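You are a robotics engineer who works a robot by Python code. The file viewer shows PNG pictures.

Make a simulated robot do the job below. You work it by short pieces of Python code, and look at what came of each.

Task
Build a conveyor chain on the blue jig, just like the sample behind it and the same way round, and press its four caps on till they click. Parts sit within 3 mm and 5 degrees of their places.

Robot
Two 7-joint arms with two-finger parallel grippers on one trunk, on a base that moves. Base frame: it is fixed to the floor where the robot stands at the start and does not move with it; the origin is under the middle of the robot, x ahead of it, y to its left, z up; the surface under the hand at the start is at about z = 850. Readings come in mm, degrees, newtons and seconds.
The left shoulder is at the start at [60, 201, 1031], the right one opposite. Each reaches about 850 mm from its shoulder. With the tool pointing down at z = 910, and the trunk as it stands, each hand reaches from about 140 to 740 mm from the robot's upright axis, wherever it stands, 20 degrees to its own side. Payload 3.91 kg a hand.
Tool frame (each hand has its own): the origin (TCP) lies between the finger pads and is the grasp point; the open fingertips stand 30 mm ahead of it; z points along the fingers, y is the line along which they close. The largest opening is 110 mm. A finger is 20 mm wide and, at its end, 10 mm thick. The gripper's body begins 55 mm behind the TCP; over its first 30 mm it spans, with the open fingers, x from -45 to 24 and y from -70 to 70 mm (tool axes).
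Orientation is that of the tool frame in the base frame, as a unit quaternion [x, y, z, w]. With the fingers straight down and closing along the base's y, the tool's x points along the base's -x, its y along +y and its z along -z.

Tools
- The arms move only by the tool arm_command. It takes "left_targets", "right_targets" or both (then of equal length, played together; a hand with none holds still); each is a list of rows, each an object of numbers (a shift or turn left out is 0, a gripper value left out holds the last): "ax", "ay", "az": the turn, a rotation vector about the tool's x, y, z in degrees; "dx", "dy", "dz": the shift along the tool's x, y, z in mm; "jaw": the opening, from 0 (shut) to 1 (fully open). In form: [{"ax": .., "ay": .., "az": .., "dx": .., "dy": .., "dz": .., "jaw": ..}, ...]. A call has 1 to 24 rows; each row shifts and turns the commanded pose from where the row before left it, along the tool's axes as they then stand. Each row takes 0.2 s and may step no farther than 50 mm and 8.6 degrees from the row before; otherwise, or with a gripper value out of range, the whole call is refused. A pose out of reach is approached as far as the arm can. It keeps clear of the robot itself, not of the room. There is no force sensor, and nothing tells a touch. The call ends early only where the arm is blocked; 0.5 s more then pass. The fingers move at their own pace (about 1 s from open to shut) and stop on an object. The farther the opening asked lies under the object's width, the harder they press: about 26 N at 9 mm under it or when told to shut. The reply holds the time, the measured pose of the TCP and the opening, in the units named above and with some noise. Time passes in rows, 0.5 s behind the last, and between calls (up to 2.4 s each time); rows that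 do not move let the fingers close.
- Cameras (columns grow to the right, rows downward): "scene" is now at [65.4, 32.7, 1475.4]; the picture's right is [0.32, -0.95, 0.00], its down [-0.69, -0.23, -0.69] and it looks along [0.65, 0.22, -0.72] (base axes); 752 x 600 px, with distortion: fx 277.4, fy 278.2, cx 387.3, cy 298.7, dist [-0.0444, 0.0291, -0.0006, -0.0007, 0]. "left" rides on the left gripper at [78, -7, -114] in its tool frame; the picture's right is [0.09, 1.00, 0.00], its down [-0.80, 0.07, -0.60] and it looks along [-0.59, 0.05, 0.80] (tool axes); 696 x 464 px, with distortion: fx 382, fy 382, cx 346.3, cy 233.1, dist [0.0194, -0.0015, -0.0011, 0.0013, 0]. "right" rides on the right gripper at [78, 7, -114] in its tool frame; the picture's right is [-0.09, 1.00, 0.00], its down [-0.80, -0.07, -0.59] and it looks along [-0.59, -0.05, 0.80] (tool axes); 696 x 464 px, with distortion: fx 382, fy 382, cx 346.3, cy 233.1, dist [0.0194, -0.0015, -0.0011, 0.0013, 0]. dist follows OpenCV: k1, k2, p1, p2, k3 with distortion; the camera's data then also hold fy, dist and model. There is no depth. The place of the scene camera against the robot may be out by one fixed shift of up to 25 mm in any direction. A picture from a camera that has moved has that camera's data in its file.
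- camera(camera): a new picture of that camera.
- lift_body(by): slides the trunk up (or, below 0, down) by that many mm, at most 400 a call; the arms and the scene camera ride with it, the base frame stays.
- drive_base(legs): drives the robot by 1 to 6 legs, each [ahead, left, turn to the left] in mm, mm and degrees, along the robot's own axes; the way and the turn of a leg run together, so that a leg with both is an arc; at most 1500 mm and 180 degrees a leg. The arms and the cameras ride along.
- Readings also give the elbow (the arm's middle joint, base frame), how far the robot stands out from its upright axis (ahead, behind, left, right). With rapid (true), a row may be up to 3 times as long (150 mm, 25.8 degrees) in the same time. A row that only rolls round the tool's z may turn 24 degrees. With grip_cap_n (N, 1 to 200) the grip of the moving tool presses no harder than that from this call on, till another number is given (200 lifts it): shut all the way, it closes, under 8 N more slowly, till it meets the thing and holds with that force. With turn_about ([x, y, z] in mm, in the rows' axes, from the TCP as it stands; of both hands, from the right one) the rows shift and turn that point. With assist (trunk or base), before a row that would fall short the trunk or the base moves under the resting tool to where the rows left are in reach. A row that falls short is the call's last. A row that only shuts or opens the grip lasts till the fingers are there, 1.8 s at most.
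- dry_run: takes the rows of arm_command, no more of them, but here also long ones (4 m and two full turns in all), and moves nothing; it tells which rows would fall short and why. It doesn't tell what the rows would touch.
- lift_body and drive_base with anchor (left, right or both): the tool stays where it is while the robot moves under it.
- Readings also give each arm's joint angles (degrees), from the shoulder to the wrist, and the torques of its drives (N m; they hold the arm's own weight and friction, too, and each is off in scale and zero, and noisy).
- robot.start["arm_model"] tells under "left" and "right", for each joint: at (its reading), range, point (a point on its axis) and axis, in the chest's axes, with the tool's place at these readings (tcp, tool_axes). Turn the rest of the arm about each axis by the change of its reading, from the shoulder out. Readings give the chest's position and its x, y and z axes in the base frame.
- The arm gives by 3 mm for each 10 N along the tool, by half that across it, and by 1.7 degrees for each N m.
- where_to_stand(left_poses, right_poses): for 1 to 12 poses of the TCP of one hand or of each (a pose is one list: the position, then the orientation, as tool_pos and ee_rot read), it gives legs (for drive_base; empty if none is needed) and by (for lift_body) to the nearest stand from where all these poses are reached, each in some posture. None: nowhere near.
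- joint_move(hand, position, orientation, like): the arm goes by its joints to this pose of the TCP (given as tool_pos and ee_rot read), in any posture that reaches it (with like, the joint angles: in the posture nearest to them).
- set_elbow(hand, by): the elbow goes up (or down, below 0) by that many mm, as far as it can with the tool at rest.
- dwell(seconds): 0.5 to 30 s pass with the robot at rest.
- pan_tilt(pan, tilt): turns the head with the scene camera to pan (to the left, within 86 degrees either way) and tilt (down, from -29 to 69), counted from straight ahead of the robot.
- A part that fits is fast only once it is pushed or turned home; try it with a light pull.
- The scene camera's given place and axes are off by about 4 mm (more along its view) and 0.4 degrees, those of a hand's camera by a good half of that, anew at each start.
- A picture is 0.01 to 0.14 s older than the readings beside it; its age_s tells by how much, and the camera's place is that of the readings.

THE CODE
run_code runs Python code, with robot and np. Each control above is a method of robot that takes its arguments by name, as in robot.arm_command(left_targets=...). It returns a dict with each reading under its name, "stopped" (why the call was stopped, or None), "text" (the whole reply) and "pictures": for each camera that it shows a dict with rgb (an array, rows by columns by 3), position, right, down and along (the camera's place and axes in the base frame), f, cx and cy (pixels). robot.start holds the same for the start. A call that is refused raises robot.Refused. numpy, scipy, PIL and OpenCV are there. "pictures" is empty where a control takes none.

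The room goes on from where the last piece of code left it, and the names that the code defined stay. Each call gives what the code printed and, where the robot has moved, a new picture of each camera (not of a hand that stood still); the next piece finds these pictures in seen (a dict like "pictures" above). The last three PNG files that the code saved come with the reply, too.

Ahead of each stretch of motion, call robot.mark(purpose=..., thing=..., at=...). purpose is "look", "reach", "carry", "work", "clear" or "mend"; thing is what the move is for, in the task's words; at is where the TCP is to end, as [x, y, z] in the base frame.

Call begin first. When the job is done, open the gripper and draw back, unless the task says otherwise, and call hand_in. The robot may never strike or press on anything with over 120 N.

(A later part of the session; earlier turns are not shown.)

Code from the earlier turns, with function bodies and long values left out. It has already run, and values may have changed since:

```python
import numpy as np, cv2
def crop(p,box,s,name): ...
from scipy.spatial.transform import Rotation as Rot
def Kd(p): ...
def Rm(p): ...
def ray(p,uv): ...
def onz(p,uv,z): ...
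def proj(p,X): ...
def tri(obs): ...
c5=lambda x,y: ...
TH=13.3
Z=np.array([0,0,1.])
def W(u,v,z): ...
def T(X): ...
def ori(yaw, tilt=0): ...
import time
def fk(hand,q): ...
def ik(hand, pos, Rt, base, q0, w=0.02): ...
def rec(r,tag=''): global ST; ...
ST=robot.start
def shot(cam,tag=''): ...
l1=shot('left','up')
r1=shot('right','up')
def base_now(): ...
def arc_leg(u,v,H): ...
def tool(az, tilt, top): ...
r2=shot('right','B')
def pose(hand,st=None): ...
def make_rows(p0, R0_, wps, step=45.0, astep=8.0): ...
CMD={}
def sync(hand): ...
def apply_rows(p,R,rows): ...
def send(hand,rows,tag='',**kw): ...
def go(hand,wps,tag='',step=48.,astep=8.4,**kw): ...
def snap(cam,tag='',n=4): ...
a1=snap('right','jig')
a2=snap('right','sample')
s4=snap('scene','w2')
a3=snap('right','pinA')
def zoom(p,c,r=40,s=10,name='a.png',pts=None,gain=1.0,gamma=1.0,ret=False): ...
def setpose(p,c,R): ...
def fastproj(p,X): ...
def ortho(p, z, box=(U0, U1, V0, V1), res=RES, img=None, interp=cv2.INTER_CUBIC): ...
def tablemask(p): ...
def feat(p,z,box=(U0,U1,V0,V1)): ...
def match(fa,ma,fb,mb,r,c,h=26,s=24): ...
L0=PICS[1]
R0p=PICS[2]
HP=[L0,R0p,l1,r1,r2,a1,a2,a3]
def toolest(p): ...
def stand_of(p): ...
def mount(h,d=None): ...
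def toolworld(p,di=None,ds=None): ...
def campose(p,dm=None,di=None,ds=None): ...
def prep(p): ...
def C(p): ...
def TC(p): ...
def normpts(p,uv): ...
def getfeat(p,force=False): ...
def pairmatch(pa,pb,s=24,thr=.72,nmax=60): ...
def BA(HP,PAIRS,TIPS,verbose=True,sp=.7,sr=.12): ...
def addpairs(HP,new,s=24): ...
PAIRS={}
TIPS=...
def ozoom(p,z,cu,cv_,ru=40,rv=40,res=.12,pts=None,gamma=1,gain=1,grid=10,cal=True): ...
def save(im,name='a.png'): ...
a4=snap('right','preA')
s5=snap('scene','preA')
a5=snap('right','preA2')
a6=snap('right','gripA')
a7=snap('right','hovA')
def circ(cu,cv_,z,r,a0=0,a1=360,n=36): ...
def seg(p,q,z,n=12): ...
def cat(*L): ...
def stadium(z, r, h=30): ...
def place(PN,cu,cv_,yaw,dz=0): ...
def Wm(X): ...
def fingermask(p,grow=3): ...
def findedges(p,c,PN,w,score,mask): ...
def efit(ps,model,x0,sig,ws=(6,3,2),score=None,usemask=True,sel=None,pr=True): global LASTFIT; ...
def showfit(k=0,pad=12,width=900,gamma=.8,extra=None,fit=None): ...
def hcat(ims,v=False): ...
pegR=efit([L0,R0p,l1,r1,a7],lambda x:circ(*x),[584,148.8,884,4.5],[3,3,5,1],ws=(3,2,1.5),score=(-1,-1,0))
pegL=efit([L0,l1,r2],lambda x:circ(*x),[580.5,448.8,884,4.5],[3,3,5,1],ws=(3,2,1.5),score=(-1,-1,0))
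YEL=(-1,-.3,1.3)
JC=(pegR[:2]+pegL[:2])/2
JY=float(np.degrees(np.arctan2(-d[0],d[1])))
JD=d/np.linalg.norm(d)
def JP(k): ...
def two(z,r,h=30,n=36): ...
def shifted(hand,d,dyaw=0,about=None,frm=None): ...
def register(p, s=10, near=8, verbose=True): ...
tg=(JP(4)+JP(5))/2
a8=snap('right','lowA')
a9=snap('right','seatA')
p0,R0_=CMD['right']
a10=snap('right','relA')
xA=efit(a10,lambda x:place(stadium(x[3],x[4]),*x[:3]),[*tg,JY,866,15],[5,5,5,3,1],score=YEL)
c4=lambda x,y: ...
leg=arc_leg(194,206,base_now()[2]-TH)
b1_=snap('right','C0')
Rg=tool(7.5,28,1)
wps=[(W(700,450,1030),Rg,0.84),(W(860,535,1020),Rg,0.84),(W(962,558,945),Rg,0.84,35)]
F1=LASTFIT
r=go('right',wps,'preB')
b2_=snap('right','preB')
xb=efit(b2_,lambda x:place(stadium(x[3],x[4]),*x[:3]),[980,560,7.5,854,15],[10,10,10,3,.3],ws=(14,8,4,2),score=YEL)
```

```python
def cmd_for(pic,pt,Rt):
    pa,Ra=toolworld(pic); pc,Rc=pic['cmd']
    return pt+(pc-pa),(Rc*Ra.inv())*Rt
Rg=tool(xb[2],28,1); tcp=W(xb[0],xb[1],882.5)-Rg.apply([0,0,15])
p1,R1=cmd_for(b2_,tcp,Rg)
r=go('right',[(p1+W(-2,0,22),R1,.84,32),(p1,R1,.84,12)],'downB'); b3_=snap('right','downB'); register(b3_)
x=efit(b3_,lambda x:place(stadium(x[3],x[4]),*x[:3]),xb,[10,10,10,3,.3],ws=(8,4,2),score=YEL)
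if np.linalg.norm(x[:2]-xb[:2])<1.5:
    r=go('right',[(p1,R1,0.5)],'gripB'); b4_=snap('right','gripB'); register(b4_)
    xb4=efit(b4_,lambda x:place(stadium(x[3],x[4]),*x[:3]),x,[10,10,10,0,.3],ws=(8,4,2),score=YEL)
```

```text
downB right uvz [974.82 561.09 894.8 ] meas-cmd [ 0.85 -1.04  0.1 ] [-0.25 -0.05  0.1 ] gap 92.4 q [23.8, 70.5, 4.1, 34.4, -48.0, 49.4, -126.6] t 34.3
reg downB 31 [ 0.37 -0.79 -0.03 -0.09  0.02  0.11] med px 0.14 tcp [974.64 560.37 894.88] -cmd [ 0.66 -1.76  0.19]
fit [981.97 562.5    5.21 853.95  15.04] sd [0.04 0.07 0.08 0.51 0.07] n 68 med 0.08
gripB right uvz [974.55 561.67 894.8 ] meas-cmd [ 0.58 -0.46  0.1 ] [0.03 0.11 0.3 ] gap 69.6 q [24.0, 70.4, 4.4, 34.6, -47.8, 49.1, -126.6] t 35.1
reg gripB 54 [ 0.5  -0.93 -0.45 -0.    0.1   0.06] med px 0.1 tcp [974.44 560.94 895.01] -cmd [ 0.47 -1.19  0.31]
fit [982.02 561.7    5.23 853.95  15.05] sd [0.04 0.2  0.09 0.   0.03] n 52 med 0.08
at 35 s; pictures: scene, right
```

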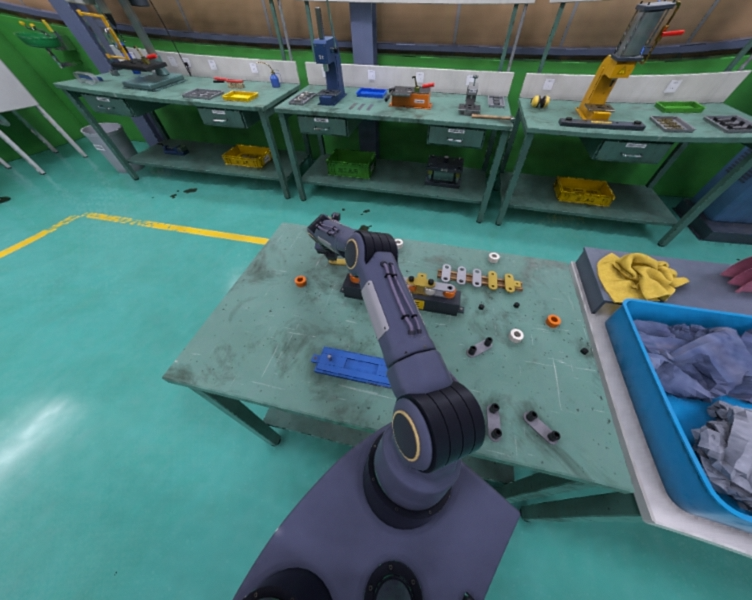

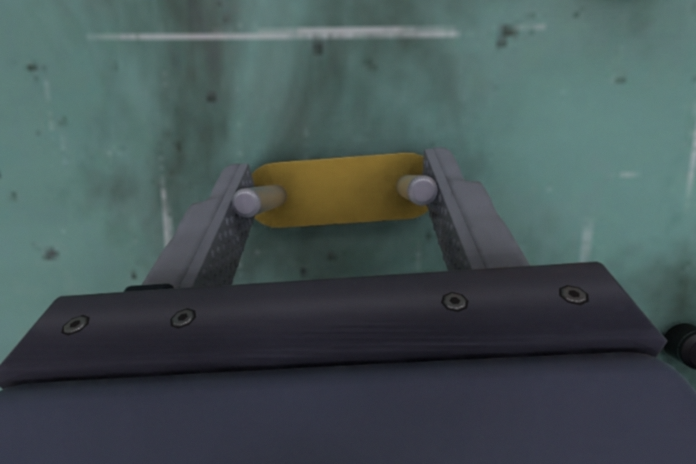

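```python
def inhand(pic,u,v,yaw,z):
    pt,Rt=toolworld(pic); return Rt.inv().apply(W(u,v,z)-pt),Rt.inv()*Rot.from_euler('z',TH+yaw,degrees=True)
def toolfor(inh,u,v,yaw,z):
    Rt=Rot.from_euler('z',TH+yaw,degrees=True)*inh[1].inv(); return W(u,v,z)-Rt.apply(inh[0]),Rt
def partat(pic,inh):
    pt,Rt=toolworld(pic); X=T(pt+Rt.apply(inh[0])); e=(Rt*inh[1]).as_euler('ZYX',degrees=True)
    return np.array([X[0],X[1],(e[0]-TH+180)%360-180,X[2],e[1],e[2]])
inh=inhand(b4_,*xb4[:4]); tg=(JP(2)+JP(3))/2
ph,Rh=cmd_for(b4_,*toolfor(inh,*tg,JY,878))
p0,R0_=CMD['right']
wps=[(p0+W(-8,0,45),R0_,None),(W(900,562,1000),R0_,None),(W(760,530,1000),Rh,None),(ph+W(30,30,55),Rh,None),(ph+W(0,0,18),Rh,None,30),(ph,Rh,None,12)]
print(robot.dry_run(right_targets=make_rows(*CMD['right'],wps+[(ph-12*Z,Rh,None)],step=300))['text'])
robot.mark(purpose='carry',thing='second pin link to the left pocket',at=list(map(float,ph-12*Z)))
r=go('right',wps,'hovB'); b5_=snap('right','hovB'); register(b5_)
pa=partat(b5_,inh);print(tg,pa)
x=efit(b5_,lambda x:place(stadium(x[3],x[4]),*x[:3]),[*pa[:4],15],[3,3,3,0,.3],ws=(4,2),score=YEL)
xp=efit([b5_],lambda x:place(two(x[3],x[4]),*x[:3]),[*x[:3],x[3]+47,4.7],[3,3,3,.5,.5],usemask=False,ws=(4,2,1.5))
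save(ozoom(b5_,866,583,360,35,100,.14),'b.png')
```

```text
every row is in reach
hovB right uvz [574.2  360.37 920.1 ] meas-cmd [0.97 0.57 1.35] [-0.19  0.15 -0.09] gap 69.6 q [-12.4, 35.1, -10.3, 141.9, -102.4, 39.7, -16.0] t 39.4
reg hovB 57 [-0.08 -1.62 -0.37  0.08 -0.03  0.05] med px 0.12 tcp [573.96 359.03 919.94] -cmd [ 0.72 -0.77  1.19]
[581.32 358.76] [581.64 359.09   0.34 878.89  -0.08  -0.08]
fit [581.71 359.06   0.41 878.89  15.11] sd [0.03 0.21 0.09 0.   0.03] n 52 med 0.05
fit [581.47 359.13   0.28 925.95   4.71] sd [0.04 0.04 0.08 0.14 0.03] n 69 med 0.23
at 39 s; pictures: scene, right, b.png
```

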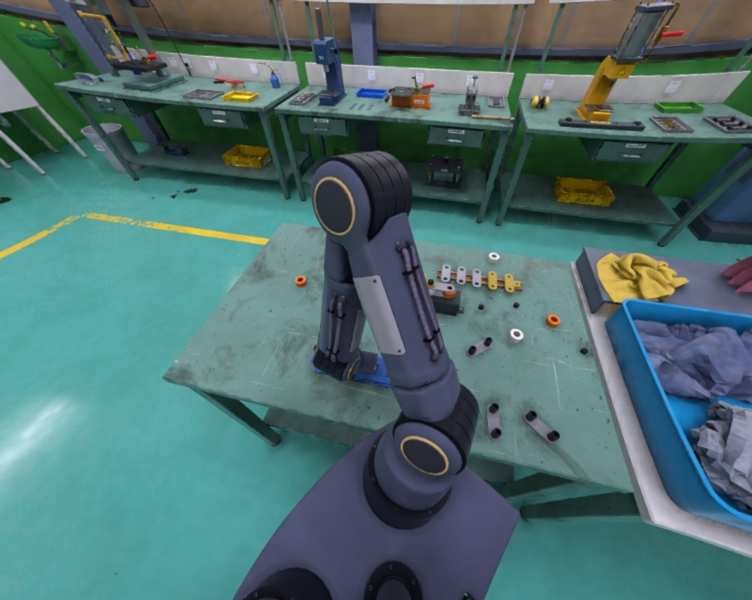

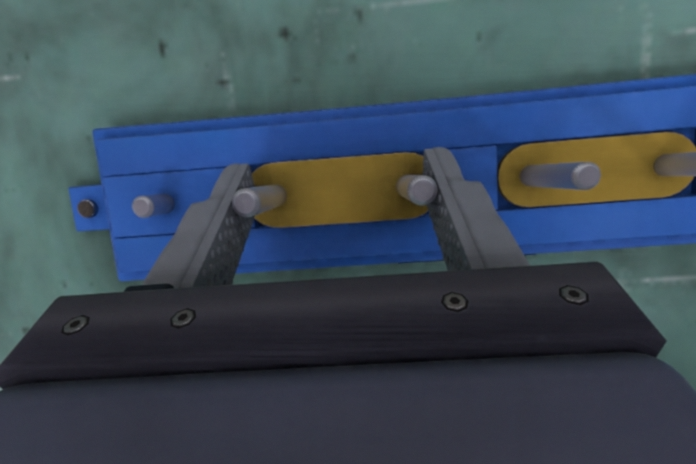

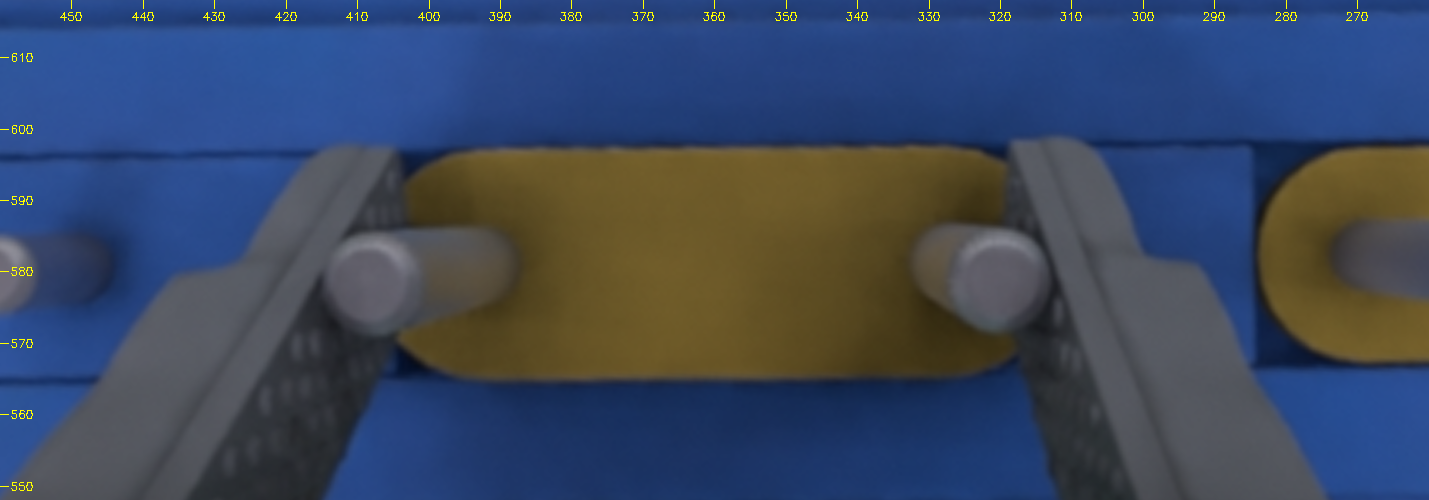

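```python
p1,R1=shifted('right',(-0.35,-0.4,-6),0.3,tg)
r=go('right',[(p1,R1,None),(p1-7.4*Z,R1,None,4)],'seatB'); b6_=snap('right','seatB'); register(b6_)
pa=partat(b6_,inh);print(tg,pa)
x=efit(b6_,lambda x:place(stadium(x[3],x[4]),*x[:3]),[*pa[:4],15],[3,3,3,0,.3],ws=(4,2),score=YEL)
xp=efit([b6_],lambda x:place(two(x[3],x[4]),*x[:3]),[*x[:3],x[3]+47,4.7],[3,3,3,3,.5],usemask=False,ws=(4,2,1.5))
save(ozoom(b6_,866,583,360,35,100,.14),'b.png')
# bush links from the earlier pictures
def bushfit(ps,x0,ws=(8,4,2)):
    return efit(ps,lambda x:place(stadium(x[3],x[4]),*x[:3]),[*x0,854,15],[8,8,8,2,.3],ws=ws,score=(-1,.6,-.6))
bl1=bushfit([R0p,r1,l1],(513,-7,-86));F1=LASTFIT
bl2=bushfit([R0p,r1],(536,-122,-37));F2=LASTFIT
bl3=bushfit([l1,a10,a1],(720,35,43));F3=LASTFIT
save(hcat([hcat([showfit(k,width=400,fit=F) for k in range(len(F))]) for F in (F1,F2,F3)],True),'a.png')
```

```text
seatB right uvz [574.   359.49 908.1 ] meas-cmd [1.12 0.14 2.75] [ 0.13  0.05 -0.18] gap 69.6 q [-10.8, 38.6, -10.0, 141.7, -107.6, 40.2, -10.6] t 40.4
reg seatB 49 [ 0.84 -1.35 -1.24 -0.   -0.04  0.01] med px 0.11 tcp [574.22 357.88 906.62] -cmd [ 1.34 -1.47  1.27]
[581.32 358.76] [581.96 358.01   0.37 865.59  -0.17   0.01]
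fit [581.97 357.87   0.54 865.59  15.24] sd [0.04 0.24 0.1  0.   0.04] n 52 med 0.12
fit [581.73 357.97   0.27 912.66   4.71] sd [0.04 0.03 0.08 0.15 0.03] n 69 med 0.26
fit [516.14  -3.19 -85.58 854.72  15.04] sd [0.12 0.05 0.13 0.15 0.04] n 192 med 0.11
fit [ 529.04 -115.89  -37.35  853.46   15.17] sd [0.42 0.18 0.2  1.08 0.08] n 111 med 0.09
fit [720.86  37.33  41.42 855.06  15.06] sd [0.15 0.17 0.2  0.28 0.06] n 123 med 0.09
at 40 s; pictures: scene, right, b.png, a.png
```

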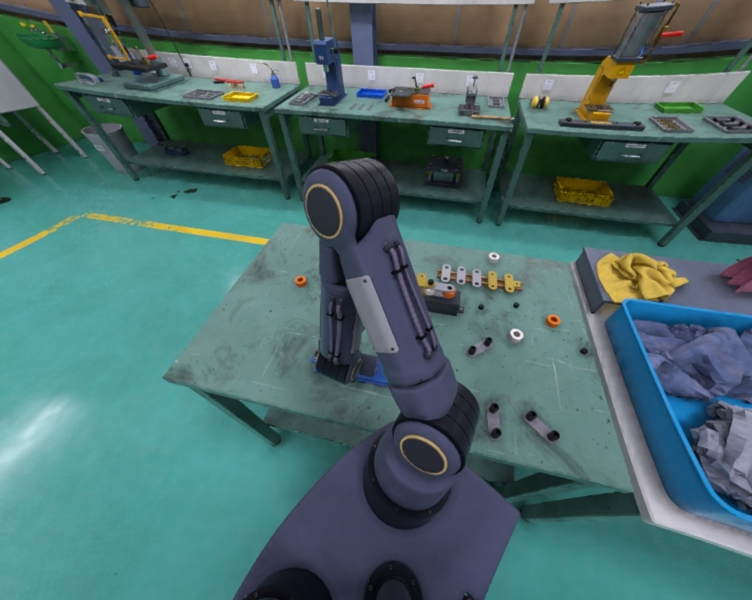

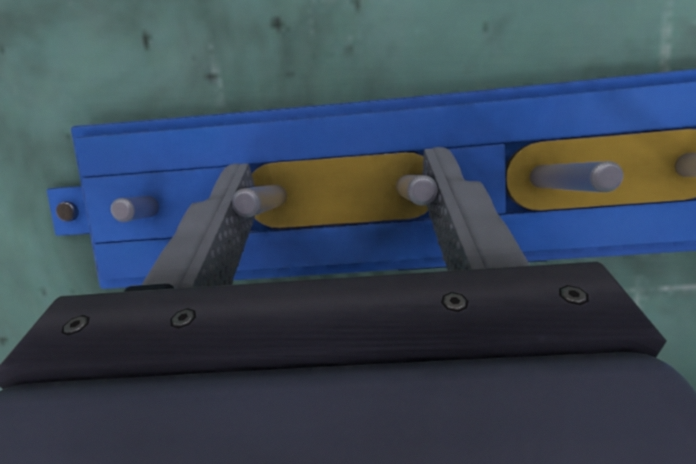

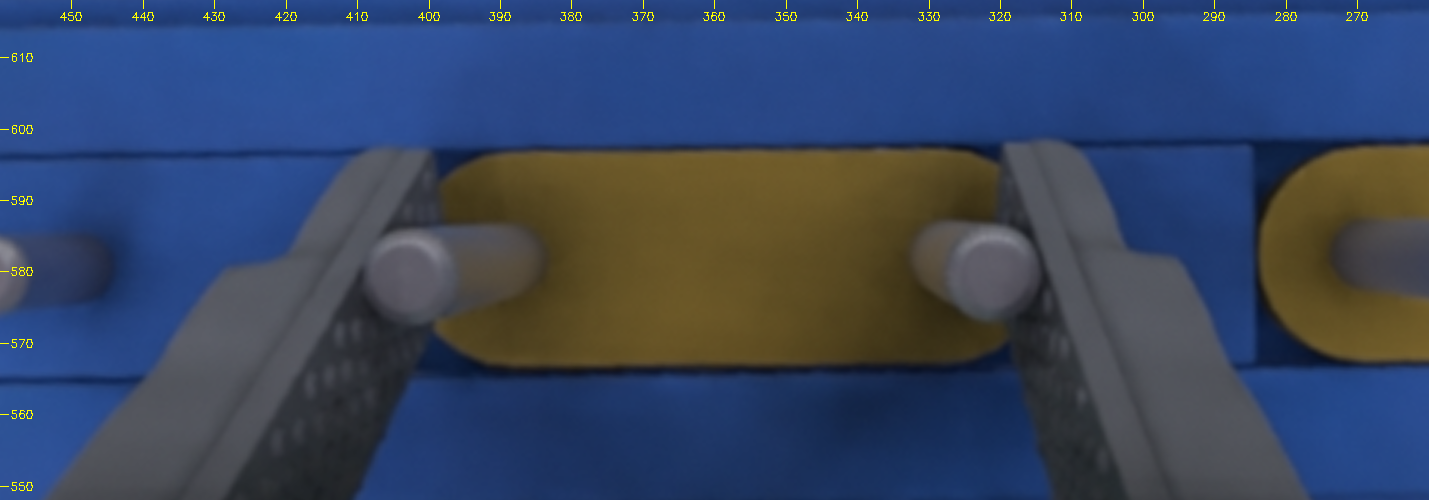

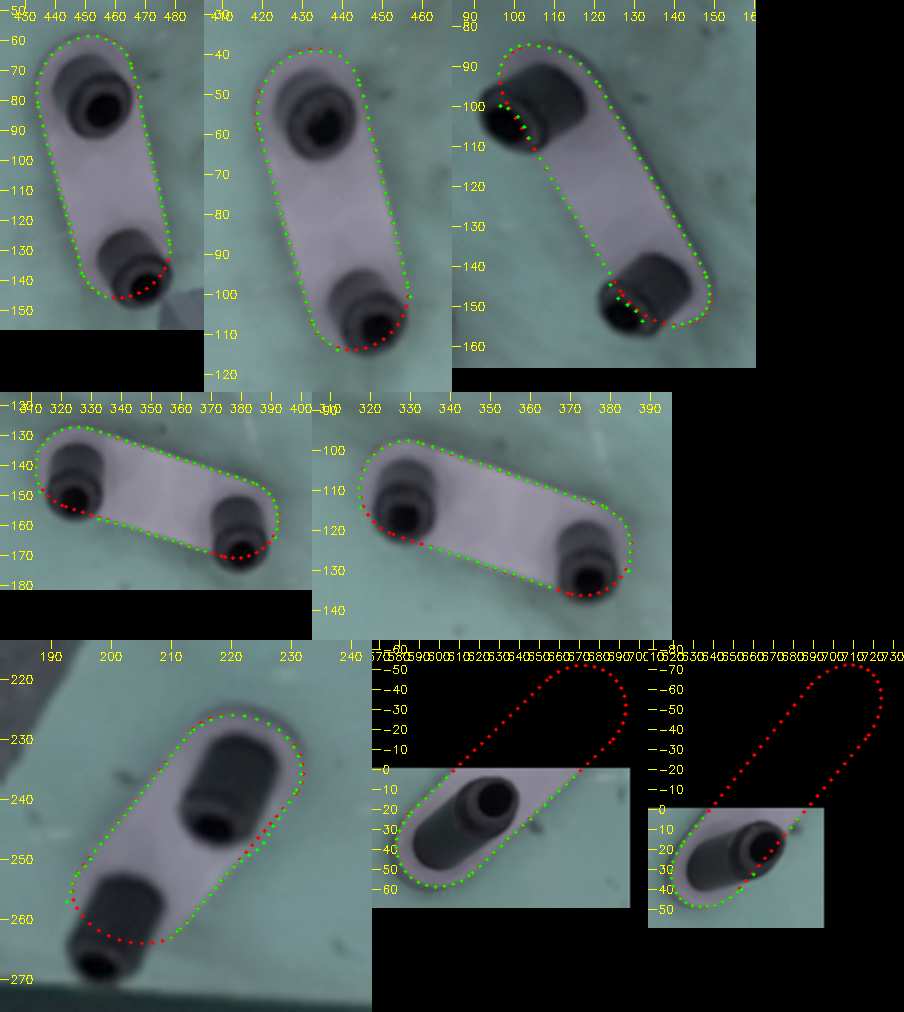

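```python
p1,R1=shifted('right',(-0.4,0.9,0))
robot.mark(purpose='clear',thing='pin link in the left pocket',at=list(map(float,W(590,310,1000))))
r=go('right',[(p1,R1,None),(p1,R1,0.9),(p1+W(0,0,45),R1,0.9,25),(W(600,305,1000),tool(-7,28,1),0.9)],'relB'); b7_=snap('right','relB'); register(b7_)
xB=efit(b7_,lambda x:place(stadium(x[3],x[4]),*x[:3]),[*tg,JY,865.6,15],[5,5,5,.5,1],score=YEL)
xBp=efit([b7_],lambda x:place(two(x[3],x[4]),*x[:3]),[*xB[:3],913,4.7],[3,3,3,1,.5],usemask=True,ws=(3,2,1.5))
xA=efit(b7_,lambda x:place(stadium(x[3],x[4]),*x[:3]),[*xA[:3],865.6,15],[5,5,5,.5,1],score=YEL)
def gtcp(u,v,zlow,az,tilt,h):
    # TCP for a grasp: part axis h mm ahead of the TCP, lowest finger corner at zlow
    t=np.radians(tilt);a=np.radians(az)
    return W(u-h*np.cos(a),v-h*np.sin(a),zlow+30*np.cos(t)+10*np.sin(t))
az=bl3[2]-180; Rg=tool(az,28,1); g=gtcp(*bl3[:2],858.5,az,28,9)
wps=[(W(670,210,1020),tool(-65,24,1),.9),(W(735,90,990),tool(-125,28,1),.9),(g+W(6,5,48),Rg,.9,35)]
print(robot.dry_run(right_targets=make_rows(*CMD['right'],wps+[(g,Rg,None)],step=300,astep=30))['text'])
```

```text
relB right uvz [ 599.24  305.44 1001.3 ] meas-cmd [-0.76  0.44  1.3 ] [0.11 0.18 0.35] gap 99.4 q [-12.2, 7.9, -13.5, 145.2, -77.5, 44.4, -48.1] t 42.6
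reg relB 253 [-0.03 -0.57 -1.21 -0.    0.05 -0.  ] med px 0.06 tcp [ 599.89  305.01 1000.69] -cmd [-0.11  0.01  0.69]
fit [581.2  358.88   0.71 865.43  15.36] sd [0.07 0.16 0.14 0.46 0.06] n 71 med 0.09
fit [581.07 359.13   0.71 912.24   4.62] sd [0.09 0.14 0.11 0.44 0.05] n 65 med 0.14
fit [582.61 238.91   0.53 865.61  15.37] sd [0.1  0.17 0.26 0.5  0.07] n 43 med 0.07
every row is in reach
at 43 s; pictures: scene, right
```

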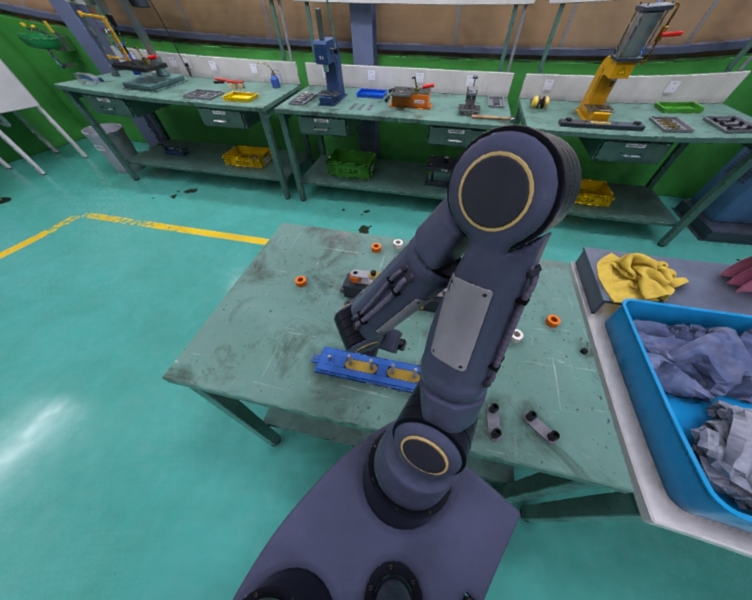

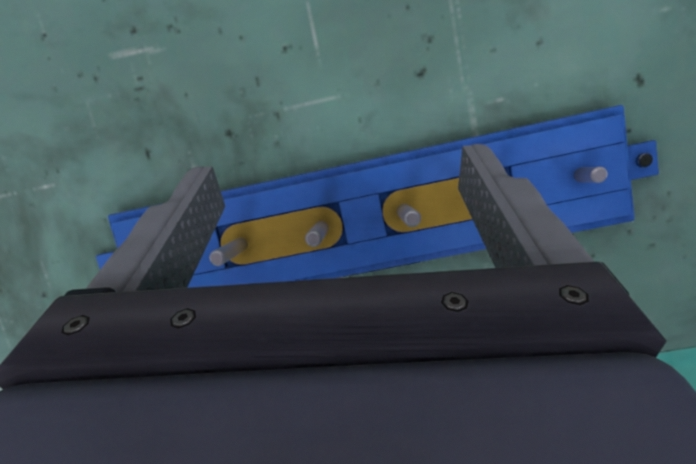

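```python
robot.mark(purpose='reach',thing='first bush link',at=list(map(float,g)))
r=go('right',wps,'pre3'); c1=snap('right','pre3'); register(c1)
x=bushfit([c1],bl3[:3]);F1=LASTFIT
save(showfit(width=1400,pad=25,gamma=.55))
```

```text
pre3 right uvz [731.6   47.26 939.4 ] meas-cmd [-2.02 -1.02  1.72] [-0.11  0.2  -0.14] gap 99.4 q [38.6, 29.4, -38.3, 101.5, -12.4, 54.4, -41.1] t 47.0
reg pre3 45 [ 0.01 -1.   -1.16  0.03  0.04  0.05] med px 0.15 tcp [732.95  46.76 938.61] -cmd [-0.66 -1.52  0.92]
fit [721.04  37.08  41.51 854.85  15.03] sd [0.07 0.08 0.1  0.86 0.08] n 68 med 0.07
at 47 s; pictures: scene, right, a.png
```

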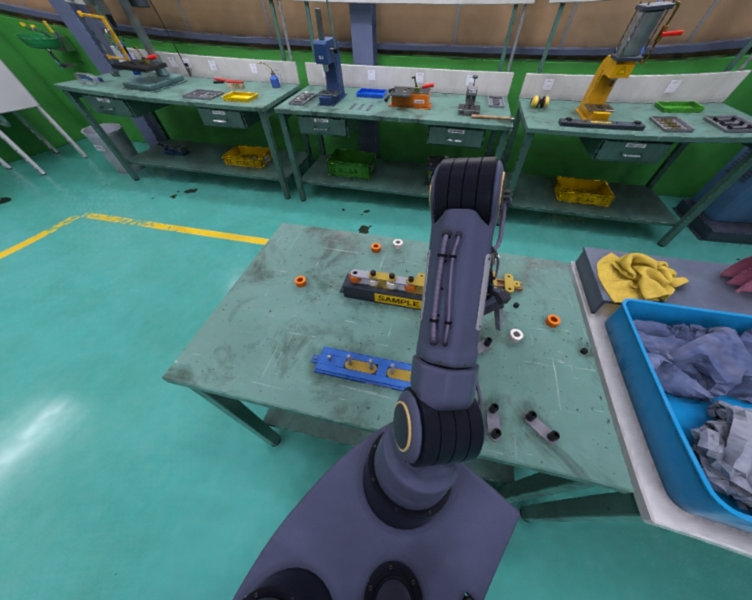

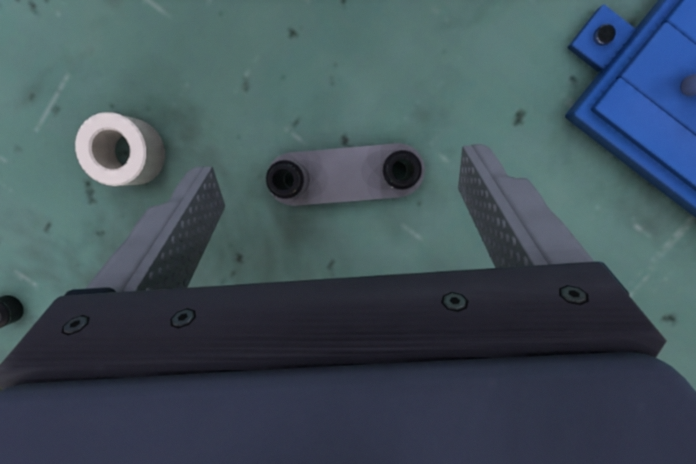

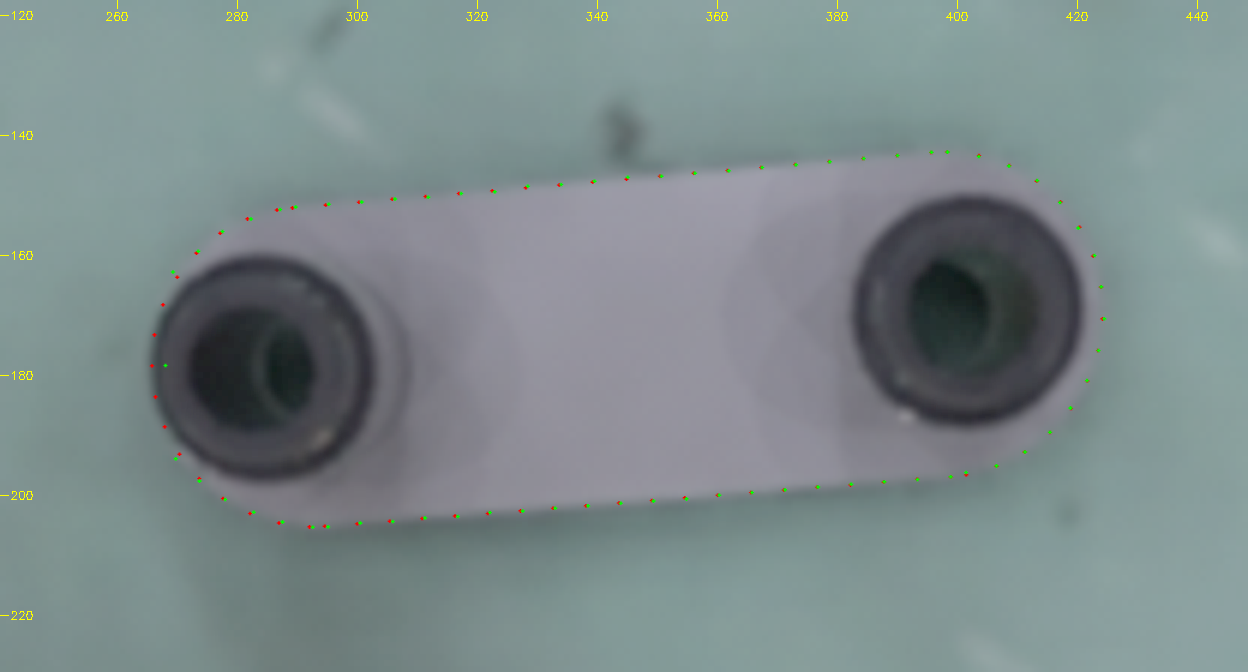

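```python
GREY=(-1,.6,-.6)
def grab_link(pic,x,az,tilt=28,jaw=.9,zlow=858.7,tag=''):
    Rg=tool(az,tilt,1); g=gtcp(*x[:2],zlow,az,tilt,9); p1,R1=cmd_for(pic,g,Rg)
    go('right',[(p1+W(0,0,20),R1,jaw,32),(p1,R1,jaw,11)],'down'+tag); q=snap('right','down'+tag); register(q)
    x2=bushfit([q],x[:3])
    if np.linalg.norm(x2[:2]-x[:2])>1.5 or abs(x2[2]-x[2])>1.5: print('MOVED'); return q,None
    go('right',[(p1,R1,.58)],'grip'+tag); q=snap('right','grip'+tag); register(q)
    x3=efit(q,lambda y:place(stadium(y[3],y[4]),*y[:3]),[*x2[:3],854.7,15],[3,3,3,0,.3],ws=(4,2),score=GREY)
    return q,x3
c2,x3=grab_link(c1,x,x[2]-180,tag='3');F1=LASTFIT
xo=efit([c1,c2],lambda y:place(two(y[3],y[4]),*y[:3]),[*x3[:3],878,9.4],[2,2,2,4,1],ws=(4,2,1.5),score=(1,1,1));F2=LASTFIT
xi=efit([c2],lambda y:place(two(y[3],y[4]),*y[:3]),[*x3[:3],884,5.4],[2,2,2,4,1],ws=(4,2,1.5),score=(1,1,1),usemask=False);F3=LASTFIT
save(hcat([showfit(1,width=1400,pad=15,gamma=.5,fit=F2),showfit(0,width=1400,pad=28,gamma=.5,fit=F3)],True))
```

```text
down3 right uvz [727.95  44.02 890.4 ] meas-cmd [-0.49 -0.54  1.44] [ 0.11 -0.    0.16] gap 99.4 q [42.2, 36.1, -36.1, 102.0, -10.3, 46.8, -41.2] t 48.0
reg down3 18 [-0.22 -0.93 -0.7  -0.   -0.03 -0.05] med px 0.3 tcp [728.11  43.4  889.83] -cmd [-0.33 -1.16  0.87]
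fit [721.02  36.94  41.46 855.65  14.94] sd [0.07 0.07 0.09 0.59 0.07] n 68 med 0.14
grip3 right uvz [727.93  43.51 890.9 ] meas-cmd [-0.51 -1.05  1.94] [ 0.01 -0.06  0.18] gap 79.4 q [42.3, 36.0, -36.1, 101.9, -10.4, 46.9, -41.3] t 48.8
reg grip3 31 [-0.39 -0.7  -0.58 -0.02 -0.01 -0.05] med px 0.19 tcp [727.98  43.17 890.45] -cmd [-0.46 -1.39  1.49]
fit [721.03  37.18  41.44 854.7   15.04] sd [0.11 0.12 0.09 0.   0.03] n 55 med 0.1
fit [721.07  37.1   41.46 877.2    9.77] sd [0.03 0.03 0.05 0.2  0.02] n 125 med 0.16
fit [721.13  36.92  41.5  881.72   5.36] sd [0.05 0.04 0.09 0.19 0.03] n 68 med 0.31
at 49 s; pictures: scene, right, a.png
```

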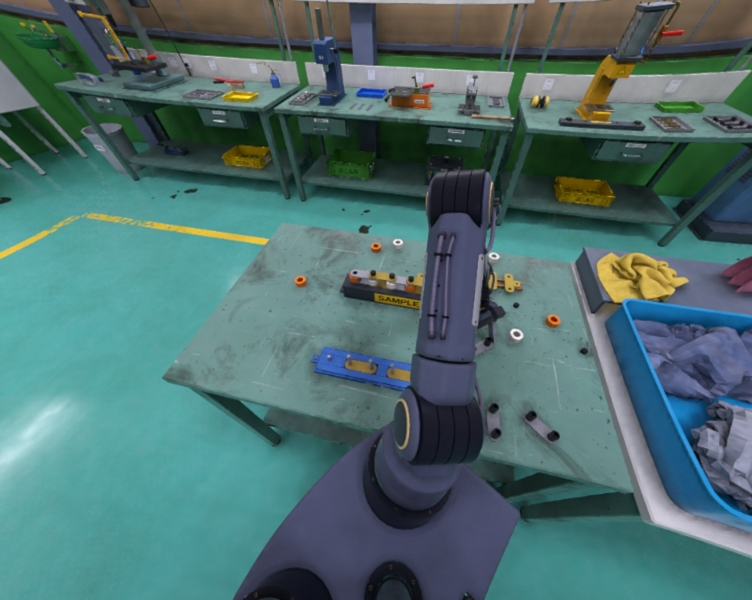

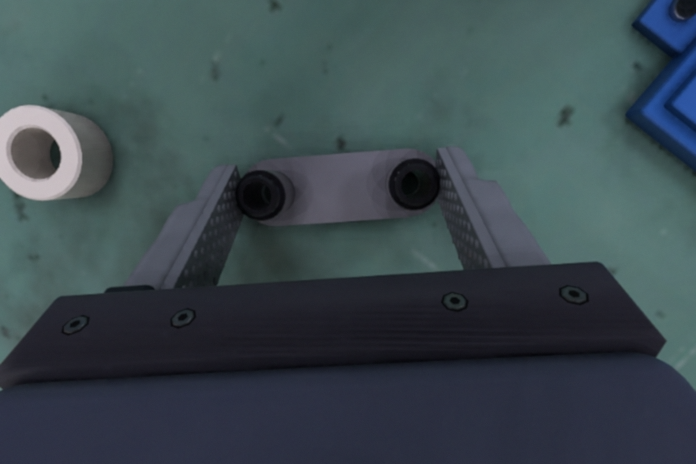

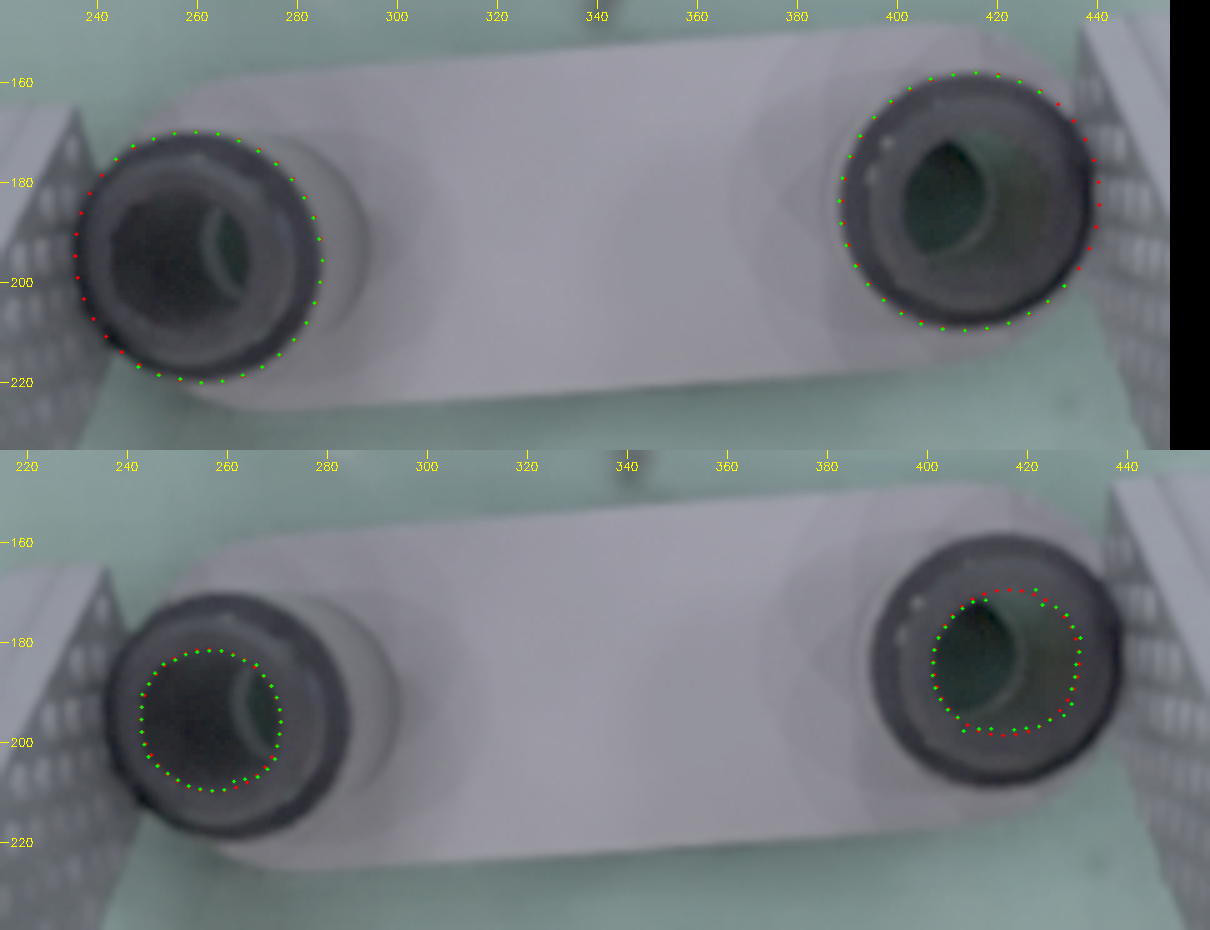

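```python
t=time.time(); BA(HP,PAIRS,TIPS); print(time.time()-t,len(HP))
def jigrefit():
    global pegR,pegL,JC,JY,JD
    pegR=efit([L0,R0p,l1,r1,a7,a8,a9,b7_],lambda x:circ(*x),pegR,[3,3,5,1],ws=(2,1.5),score=(-1,-1,0))
    pegL=efit([L0,l1,r2,a10,b1_,b5_,b6_],lambda x:circ(*x),pegL,[3,3,5,1],ws=(2,1.5),score=(-1,-1,0))
    JC=(pegR[:2]+pegL[:2])/2; d=pegL[:2]-pegR[:2]; JY=float(np.degrees(np.arctan2(-d[0],d[1]))); JD=d/np.linalg.norm(d); print(JC,JY,np.linalg.norm(d))
jigrefit()
xB=efit(b7_,lambda x:place(stadium(x[3],x[4]),*x[:3]),xB,[5,5,5,.5,1],score=YEL)
xA=efit([a10,b7_,b5_,b6_],lambda x:place(stadium(x[3],x[4]),*x[:3]),xA,[5,5,5,3,1],score=YEL)
def bushmodel(y): return place(cat(stadium(y[3],15.03),two(y[3]+22.5,9.77)),*y[:3])
def bushpose(q,x0,sz=0,ws=(4,2,1.5)):
    n1=len(stadium(0,1)[0]); sc=np.vstack([np.tile(GREY,(n1,1)),np.tile((1,1,1),(72,1))])
    return efit(q,bushmodel,x0[:4],[3,3,3,sz],ws=ws,score=sc)
x3=bushpose(c2,x3,3)
```

```text
n 1842 rms 0.34 tips 0.38
left [-1.95  1.34  2.44  0.12 -0.04 -0.17] [0.61 0.3  1.13 0.08 0.09 0.08]
right [-2.26  3.05  1.12 -0.09  0.02 -0.07] [0.55 0.17 1.09 0.04 0.04 0.04]
zt 849.96 1.23 fing [ 0.98  0.04 -0.37 -0.03] [0.43 0.58 0.11 0.19]
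stands [[ 0.    0.    0.  ]
 [-0.27 -0.69 -0.04]
 [ 0.14 -1.03 -0.  ]]
pose dev rms [0.34 0.4  0.49 0.04 0.03 0.03]
16.263388633728027 25
fit [583.73 148.85 886.95   4.86] sd [0.03 0.05 0.09 0.02] n 285 med 0.16
fit [580.45 448.71 886.46   4.84] sd [0.03 0.08 0.12 0.02] n 248 med 0.13
[582.09 298.78] 0.6252485652398315 299.8723518892794
fit [581.13 359.01   0.71 865.3   15.39] sd [0.07 0.16 0.14 0.46 0.06] n 71 med 0.08
fit [582.77 239.26   0.6  866.22  15.27] sd [0.02 0.09 0.06 0.23 0.03] n 234 med 0.2
fit [721.16  37.15  41.47 854.89] sd [0.03 0.04 0.05 0.2 ] n 107 med 0.08
at 49 s; pictures: none, as the robot has not moved
```

```python
inh=inhand(c2,*x3[:4]); tg=(JP(1)+JP(2))/2
ph,Rh=cmd_for(c2,*toolfor(inh,*tg,JY,923))
p0,R0_=CMD['right']
wps=[(p0+W(0,0,40),R0_,None),(W(680,140,985),tool(-155,28,1),None),(ph+W(15,-45,28),Rh,None),(ph+W(0,0,10),Rh,None,28),(ph,Rh,None)]
print(robot.dry_run(right_targets=make_rows(*CMD['right'],wps+[(ph-53*Z,Rh,None)],step=300))['text'])
robot.mark(purpose='carry',thing='first bush link onto the left peg and pin',at=list(map(float,ph-52*Z)))
r=go('right',wps,'hov3'); c3=snap('right','hov3'); register(c3)
pa=partat(c3,inh);print(tg,JY,pa)
x=bushpose(c3,pa,0)
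save(showfit(width=1400,pad=45,gamma=.55,extra=[proj(C(c3),Wm(circ(*JP(2),912,5)[0])),proj(C(c3),Wm(circ(*JP(1),887,5)[0])),proj(C(c3),Wm(circ(*JP(3),912,5)[0]))]))
```

```text
every row is in reach
hov3 right uvz [590.16 421.34 958.6 ] meas-cmd [-0.25  1.16  1.53] [0.12 0.16 0.1 ] gap 79.4 q [-2.7, 34.2, -27.2, 106.6, 16.9, 58.0, 29.8] t 52.6
reg hov3 169 [ 1.09  0.21  0.34 -0.06 -0.07 -0.06] med px 0.09 tcp [591.66 419.59 959.19] -cmd [ 1.26 -0.58  2.12]
[580.78 418.77] 0.6252485652398315 [582.36 419.55   0.53 923.22   0.11   0.12]
fit [582.44 419.46   0.52 923.22] sd [0.03 0.05 0.06 0.  ] n 94 med 0.15
at 53 s; pictures: scene, right, a.png
```

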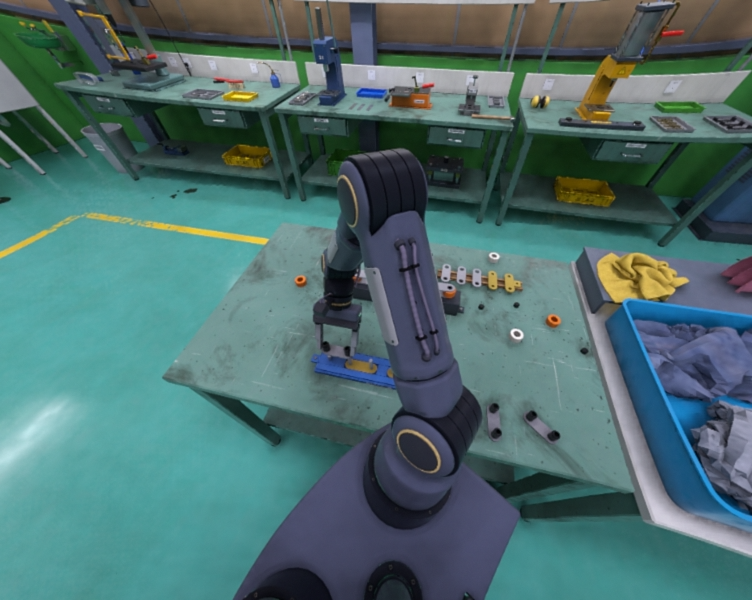

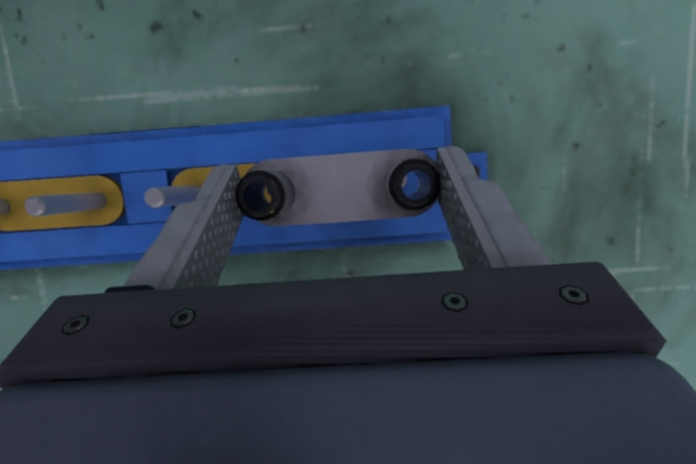

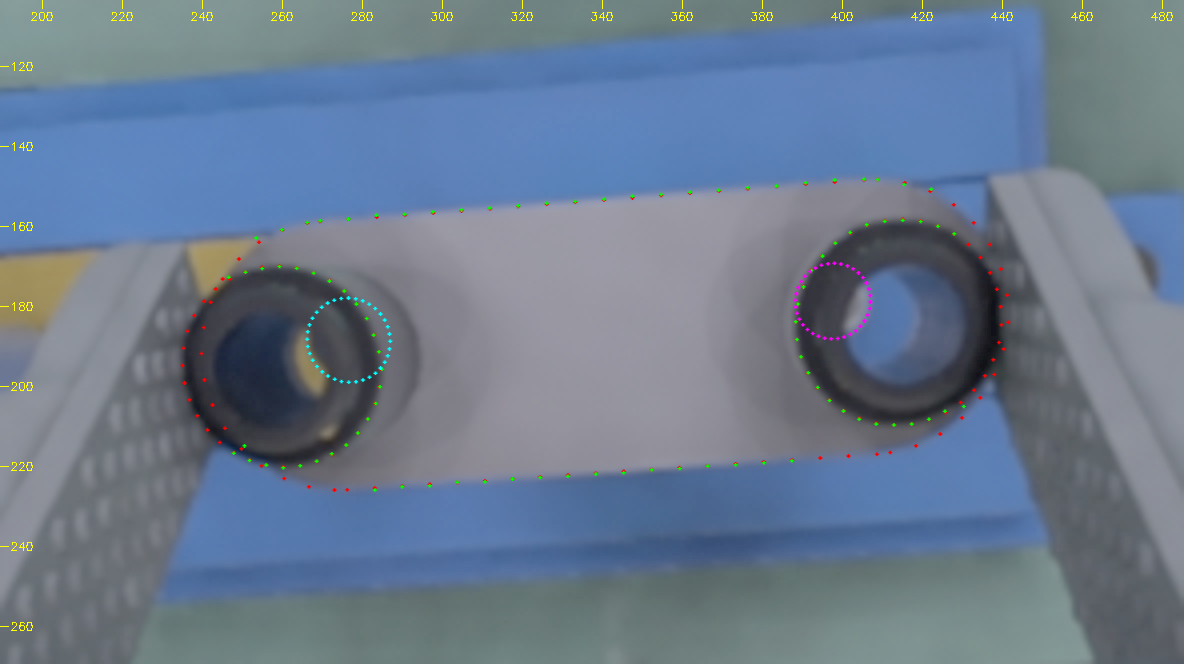

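```python
def pintop(q,k,z=912.3,r=4.65,ws=(3,2,1.5)):
    return efit(q,lambda y:circ(*y),[*JP(k),z,r],[2,2,0,.3],ws=ws)
p3=pintop(c3,3);p4=pintop(c3,4);print(JP(3),JP(4))
tg3=np.array([580.8,418.85])
p1,R1=shifted('right',(tg3[0]-x[0],tg3[1]-x[1],-4.5),JY-x[2],x[:2])
r=go('right',[(p1,R1,None)],'low3',step=3); c4=snap('right','low3'); register(c4)
pa=partat(c4,inh);x=bushpose(c4,pa,0);print('err',x[:2]-tg3,x[2]-JY)
```

```text
fit [581.73 328.76 912.3    4.82] sd [0.06 0.07 0.   0.05] n 36 med 0.12
fit [582.35 269.17 912.3    4.89] sd [0.08 0.08 0.   0.06] n 35 med 0.32
[581.76 328.78] [582.42 268.78]
low3 right uvz [590.02 419.   954.6 ] meas-cmd [ 1.26 -0.58  2.03] [ 0.12  0.16 -0.01] gap 79.4 q [-2.5, 34.7, -26.9, 107.1, 17.2, 57.0, 29.4] t 53.2
reg low3 245 [-1.34  1.01 -0.73 -0.08 -0.05 -0.06] med px 0.09 tcp [589.24 418.48 954.03] -cmd [ 0.48 -1.1   1.46]
fit [580.02 418.33   0.49 918.06] sd [0.03 0.04 0.06 0.  ] n 98 med 0.16
err [-0.78 -0.52] -0.13275783607203184
at 53 s; pictures: scene, right
```

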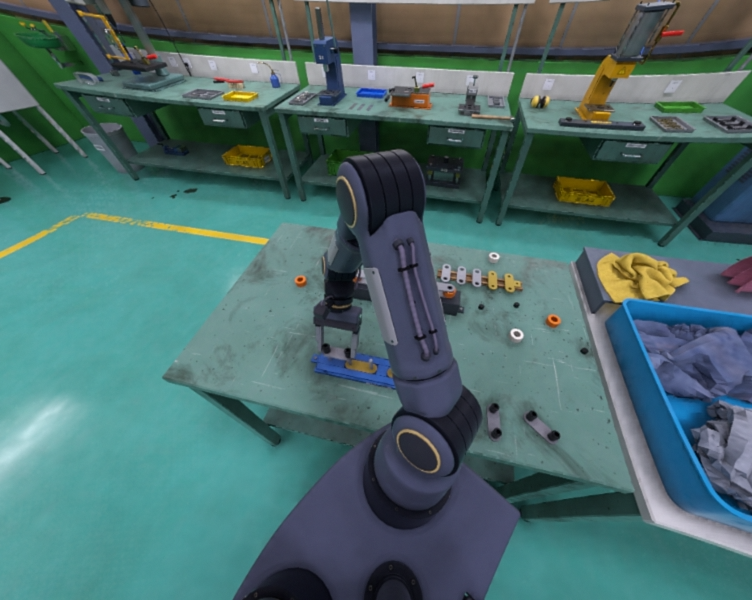

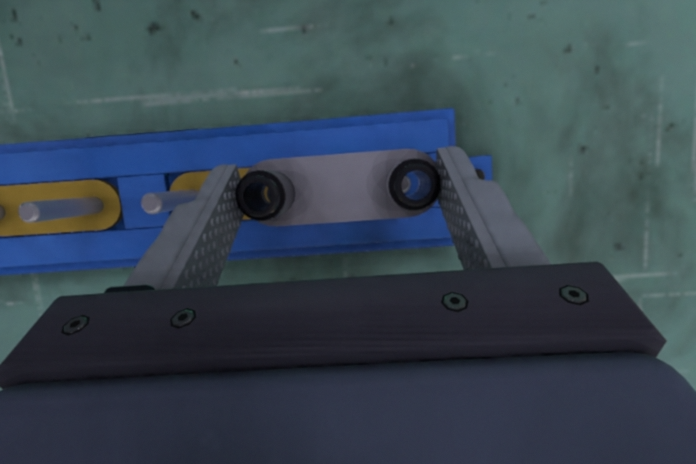

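```python
p1,R1=shifted('right',(.5,.35,-1),.1,x[:2])
r=go('right',[(p1,R1,None),(p1-6*Z,R1,None,3),(p1-20*Z,R1,None,7)],'ins3'); c5=snap('right','ins3'); register(c5)
pa=partat(c5,inh);print(pa);x=bushpose(c5,pa,2);print('err',x[:2]-tg3,x[2]-JY)
```

```text
ins3 right uvz [590.47 419.62 933.2 ] meas-cmd [ 1.22 -0.33  1.63] [-0.02  0.14 -0.19] gap 79.4 q [-0.6, 37.5, -26.0, 106.9, 18.3, 54.5, 27.6] t 54.6
reg ins3 267 [-0.27  0.56 -0.02  0.04 -0.06  0.  ] med px 0.13 tcp [590.26 418.49 933.94] -cmd [ 1.01 -1.46  2.37]
[580.95 418.45   0.53 897.97   0.11   0.12]
fit [581.04 418.38   0.46 898.37] sd [0.03 0.05 0.06 0.22] n 101 med 0.12
err [ 0.24 -0.47] -0.16304236259190585
at 55 s; pictures: scene, right
```

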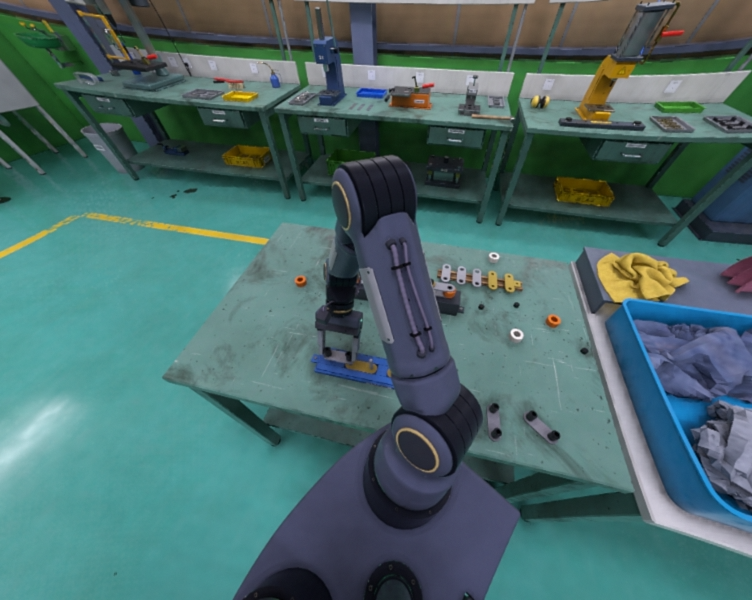

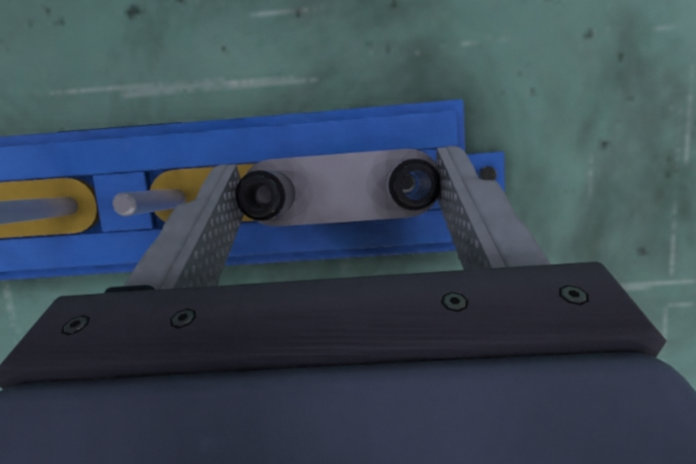

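```python
p1,R1=shifted('right',(-.1,.3,-5),.1,x[:2])
r=go('right',[(p1,R1,None),(p1-8*Z,R1,None,4),(p1-18*Z,R1,None,10),(p1-22.6*Z,R1,None,5)],'seat3'); c6=snap('right','seat3'); register(c6)
pa=partat(c6,inh);print(pa);x=bushpose(c6,pa,2);print('err',x[:2]-tg3,x[2]-JY)
```

```text
seat3 right uvz [588.73 420.95 906.8 ] meas-cmd [-0.42  0.69  2.83] [-0.14  0.24 -0.27] gap 79.4 q [1.7, 41.5, -24.7, 106.3, 19.8, 51.4, 25.5] t 56.1
reg seat3 200 [ 0.16  0.06  0.31 -0.03  0.08 -0.03] med px 0.15 tcp [589.87 419.07 907.31] -cmd [ 0.71 -1.2   3.34]
[580.42 418.96   0.52 871.38   0.33   0.02]
fit [580.61 418.91   0.51 871.67] sd [0.03 0.04 0.05 0.2 ] n 106 med 0.11
err [-0.19  0.06] -0.11528485925461929
at 56 s; pictures: scene, right
```

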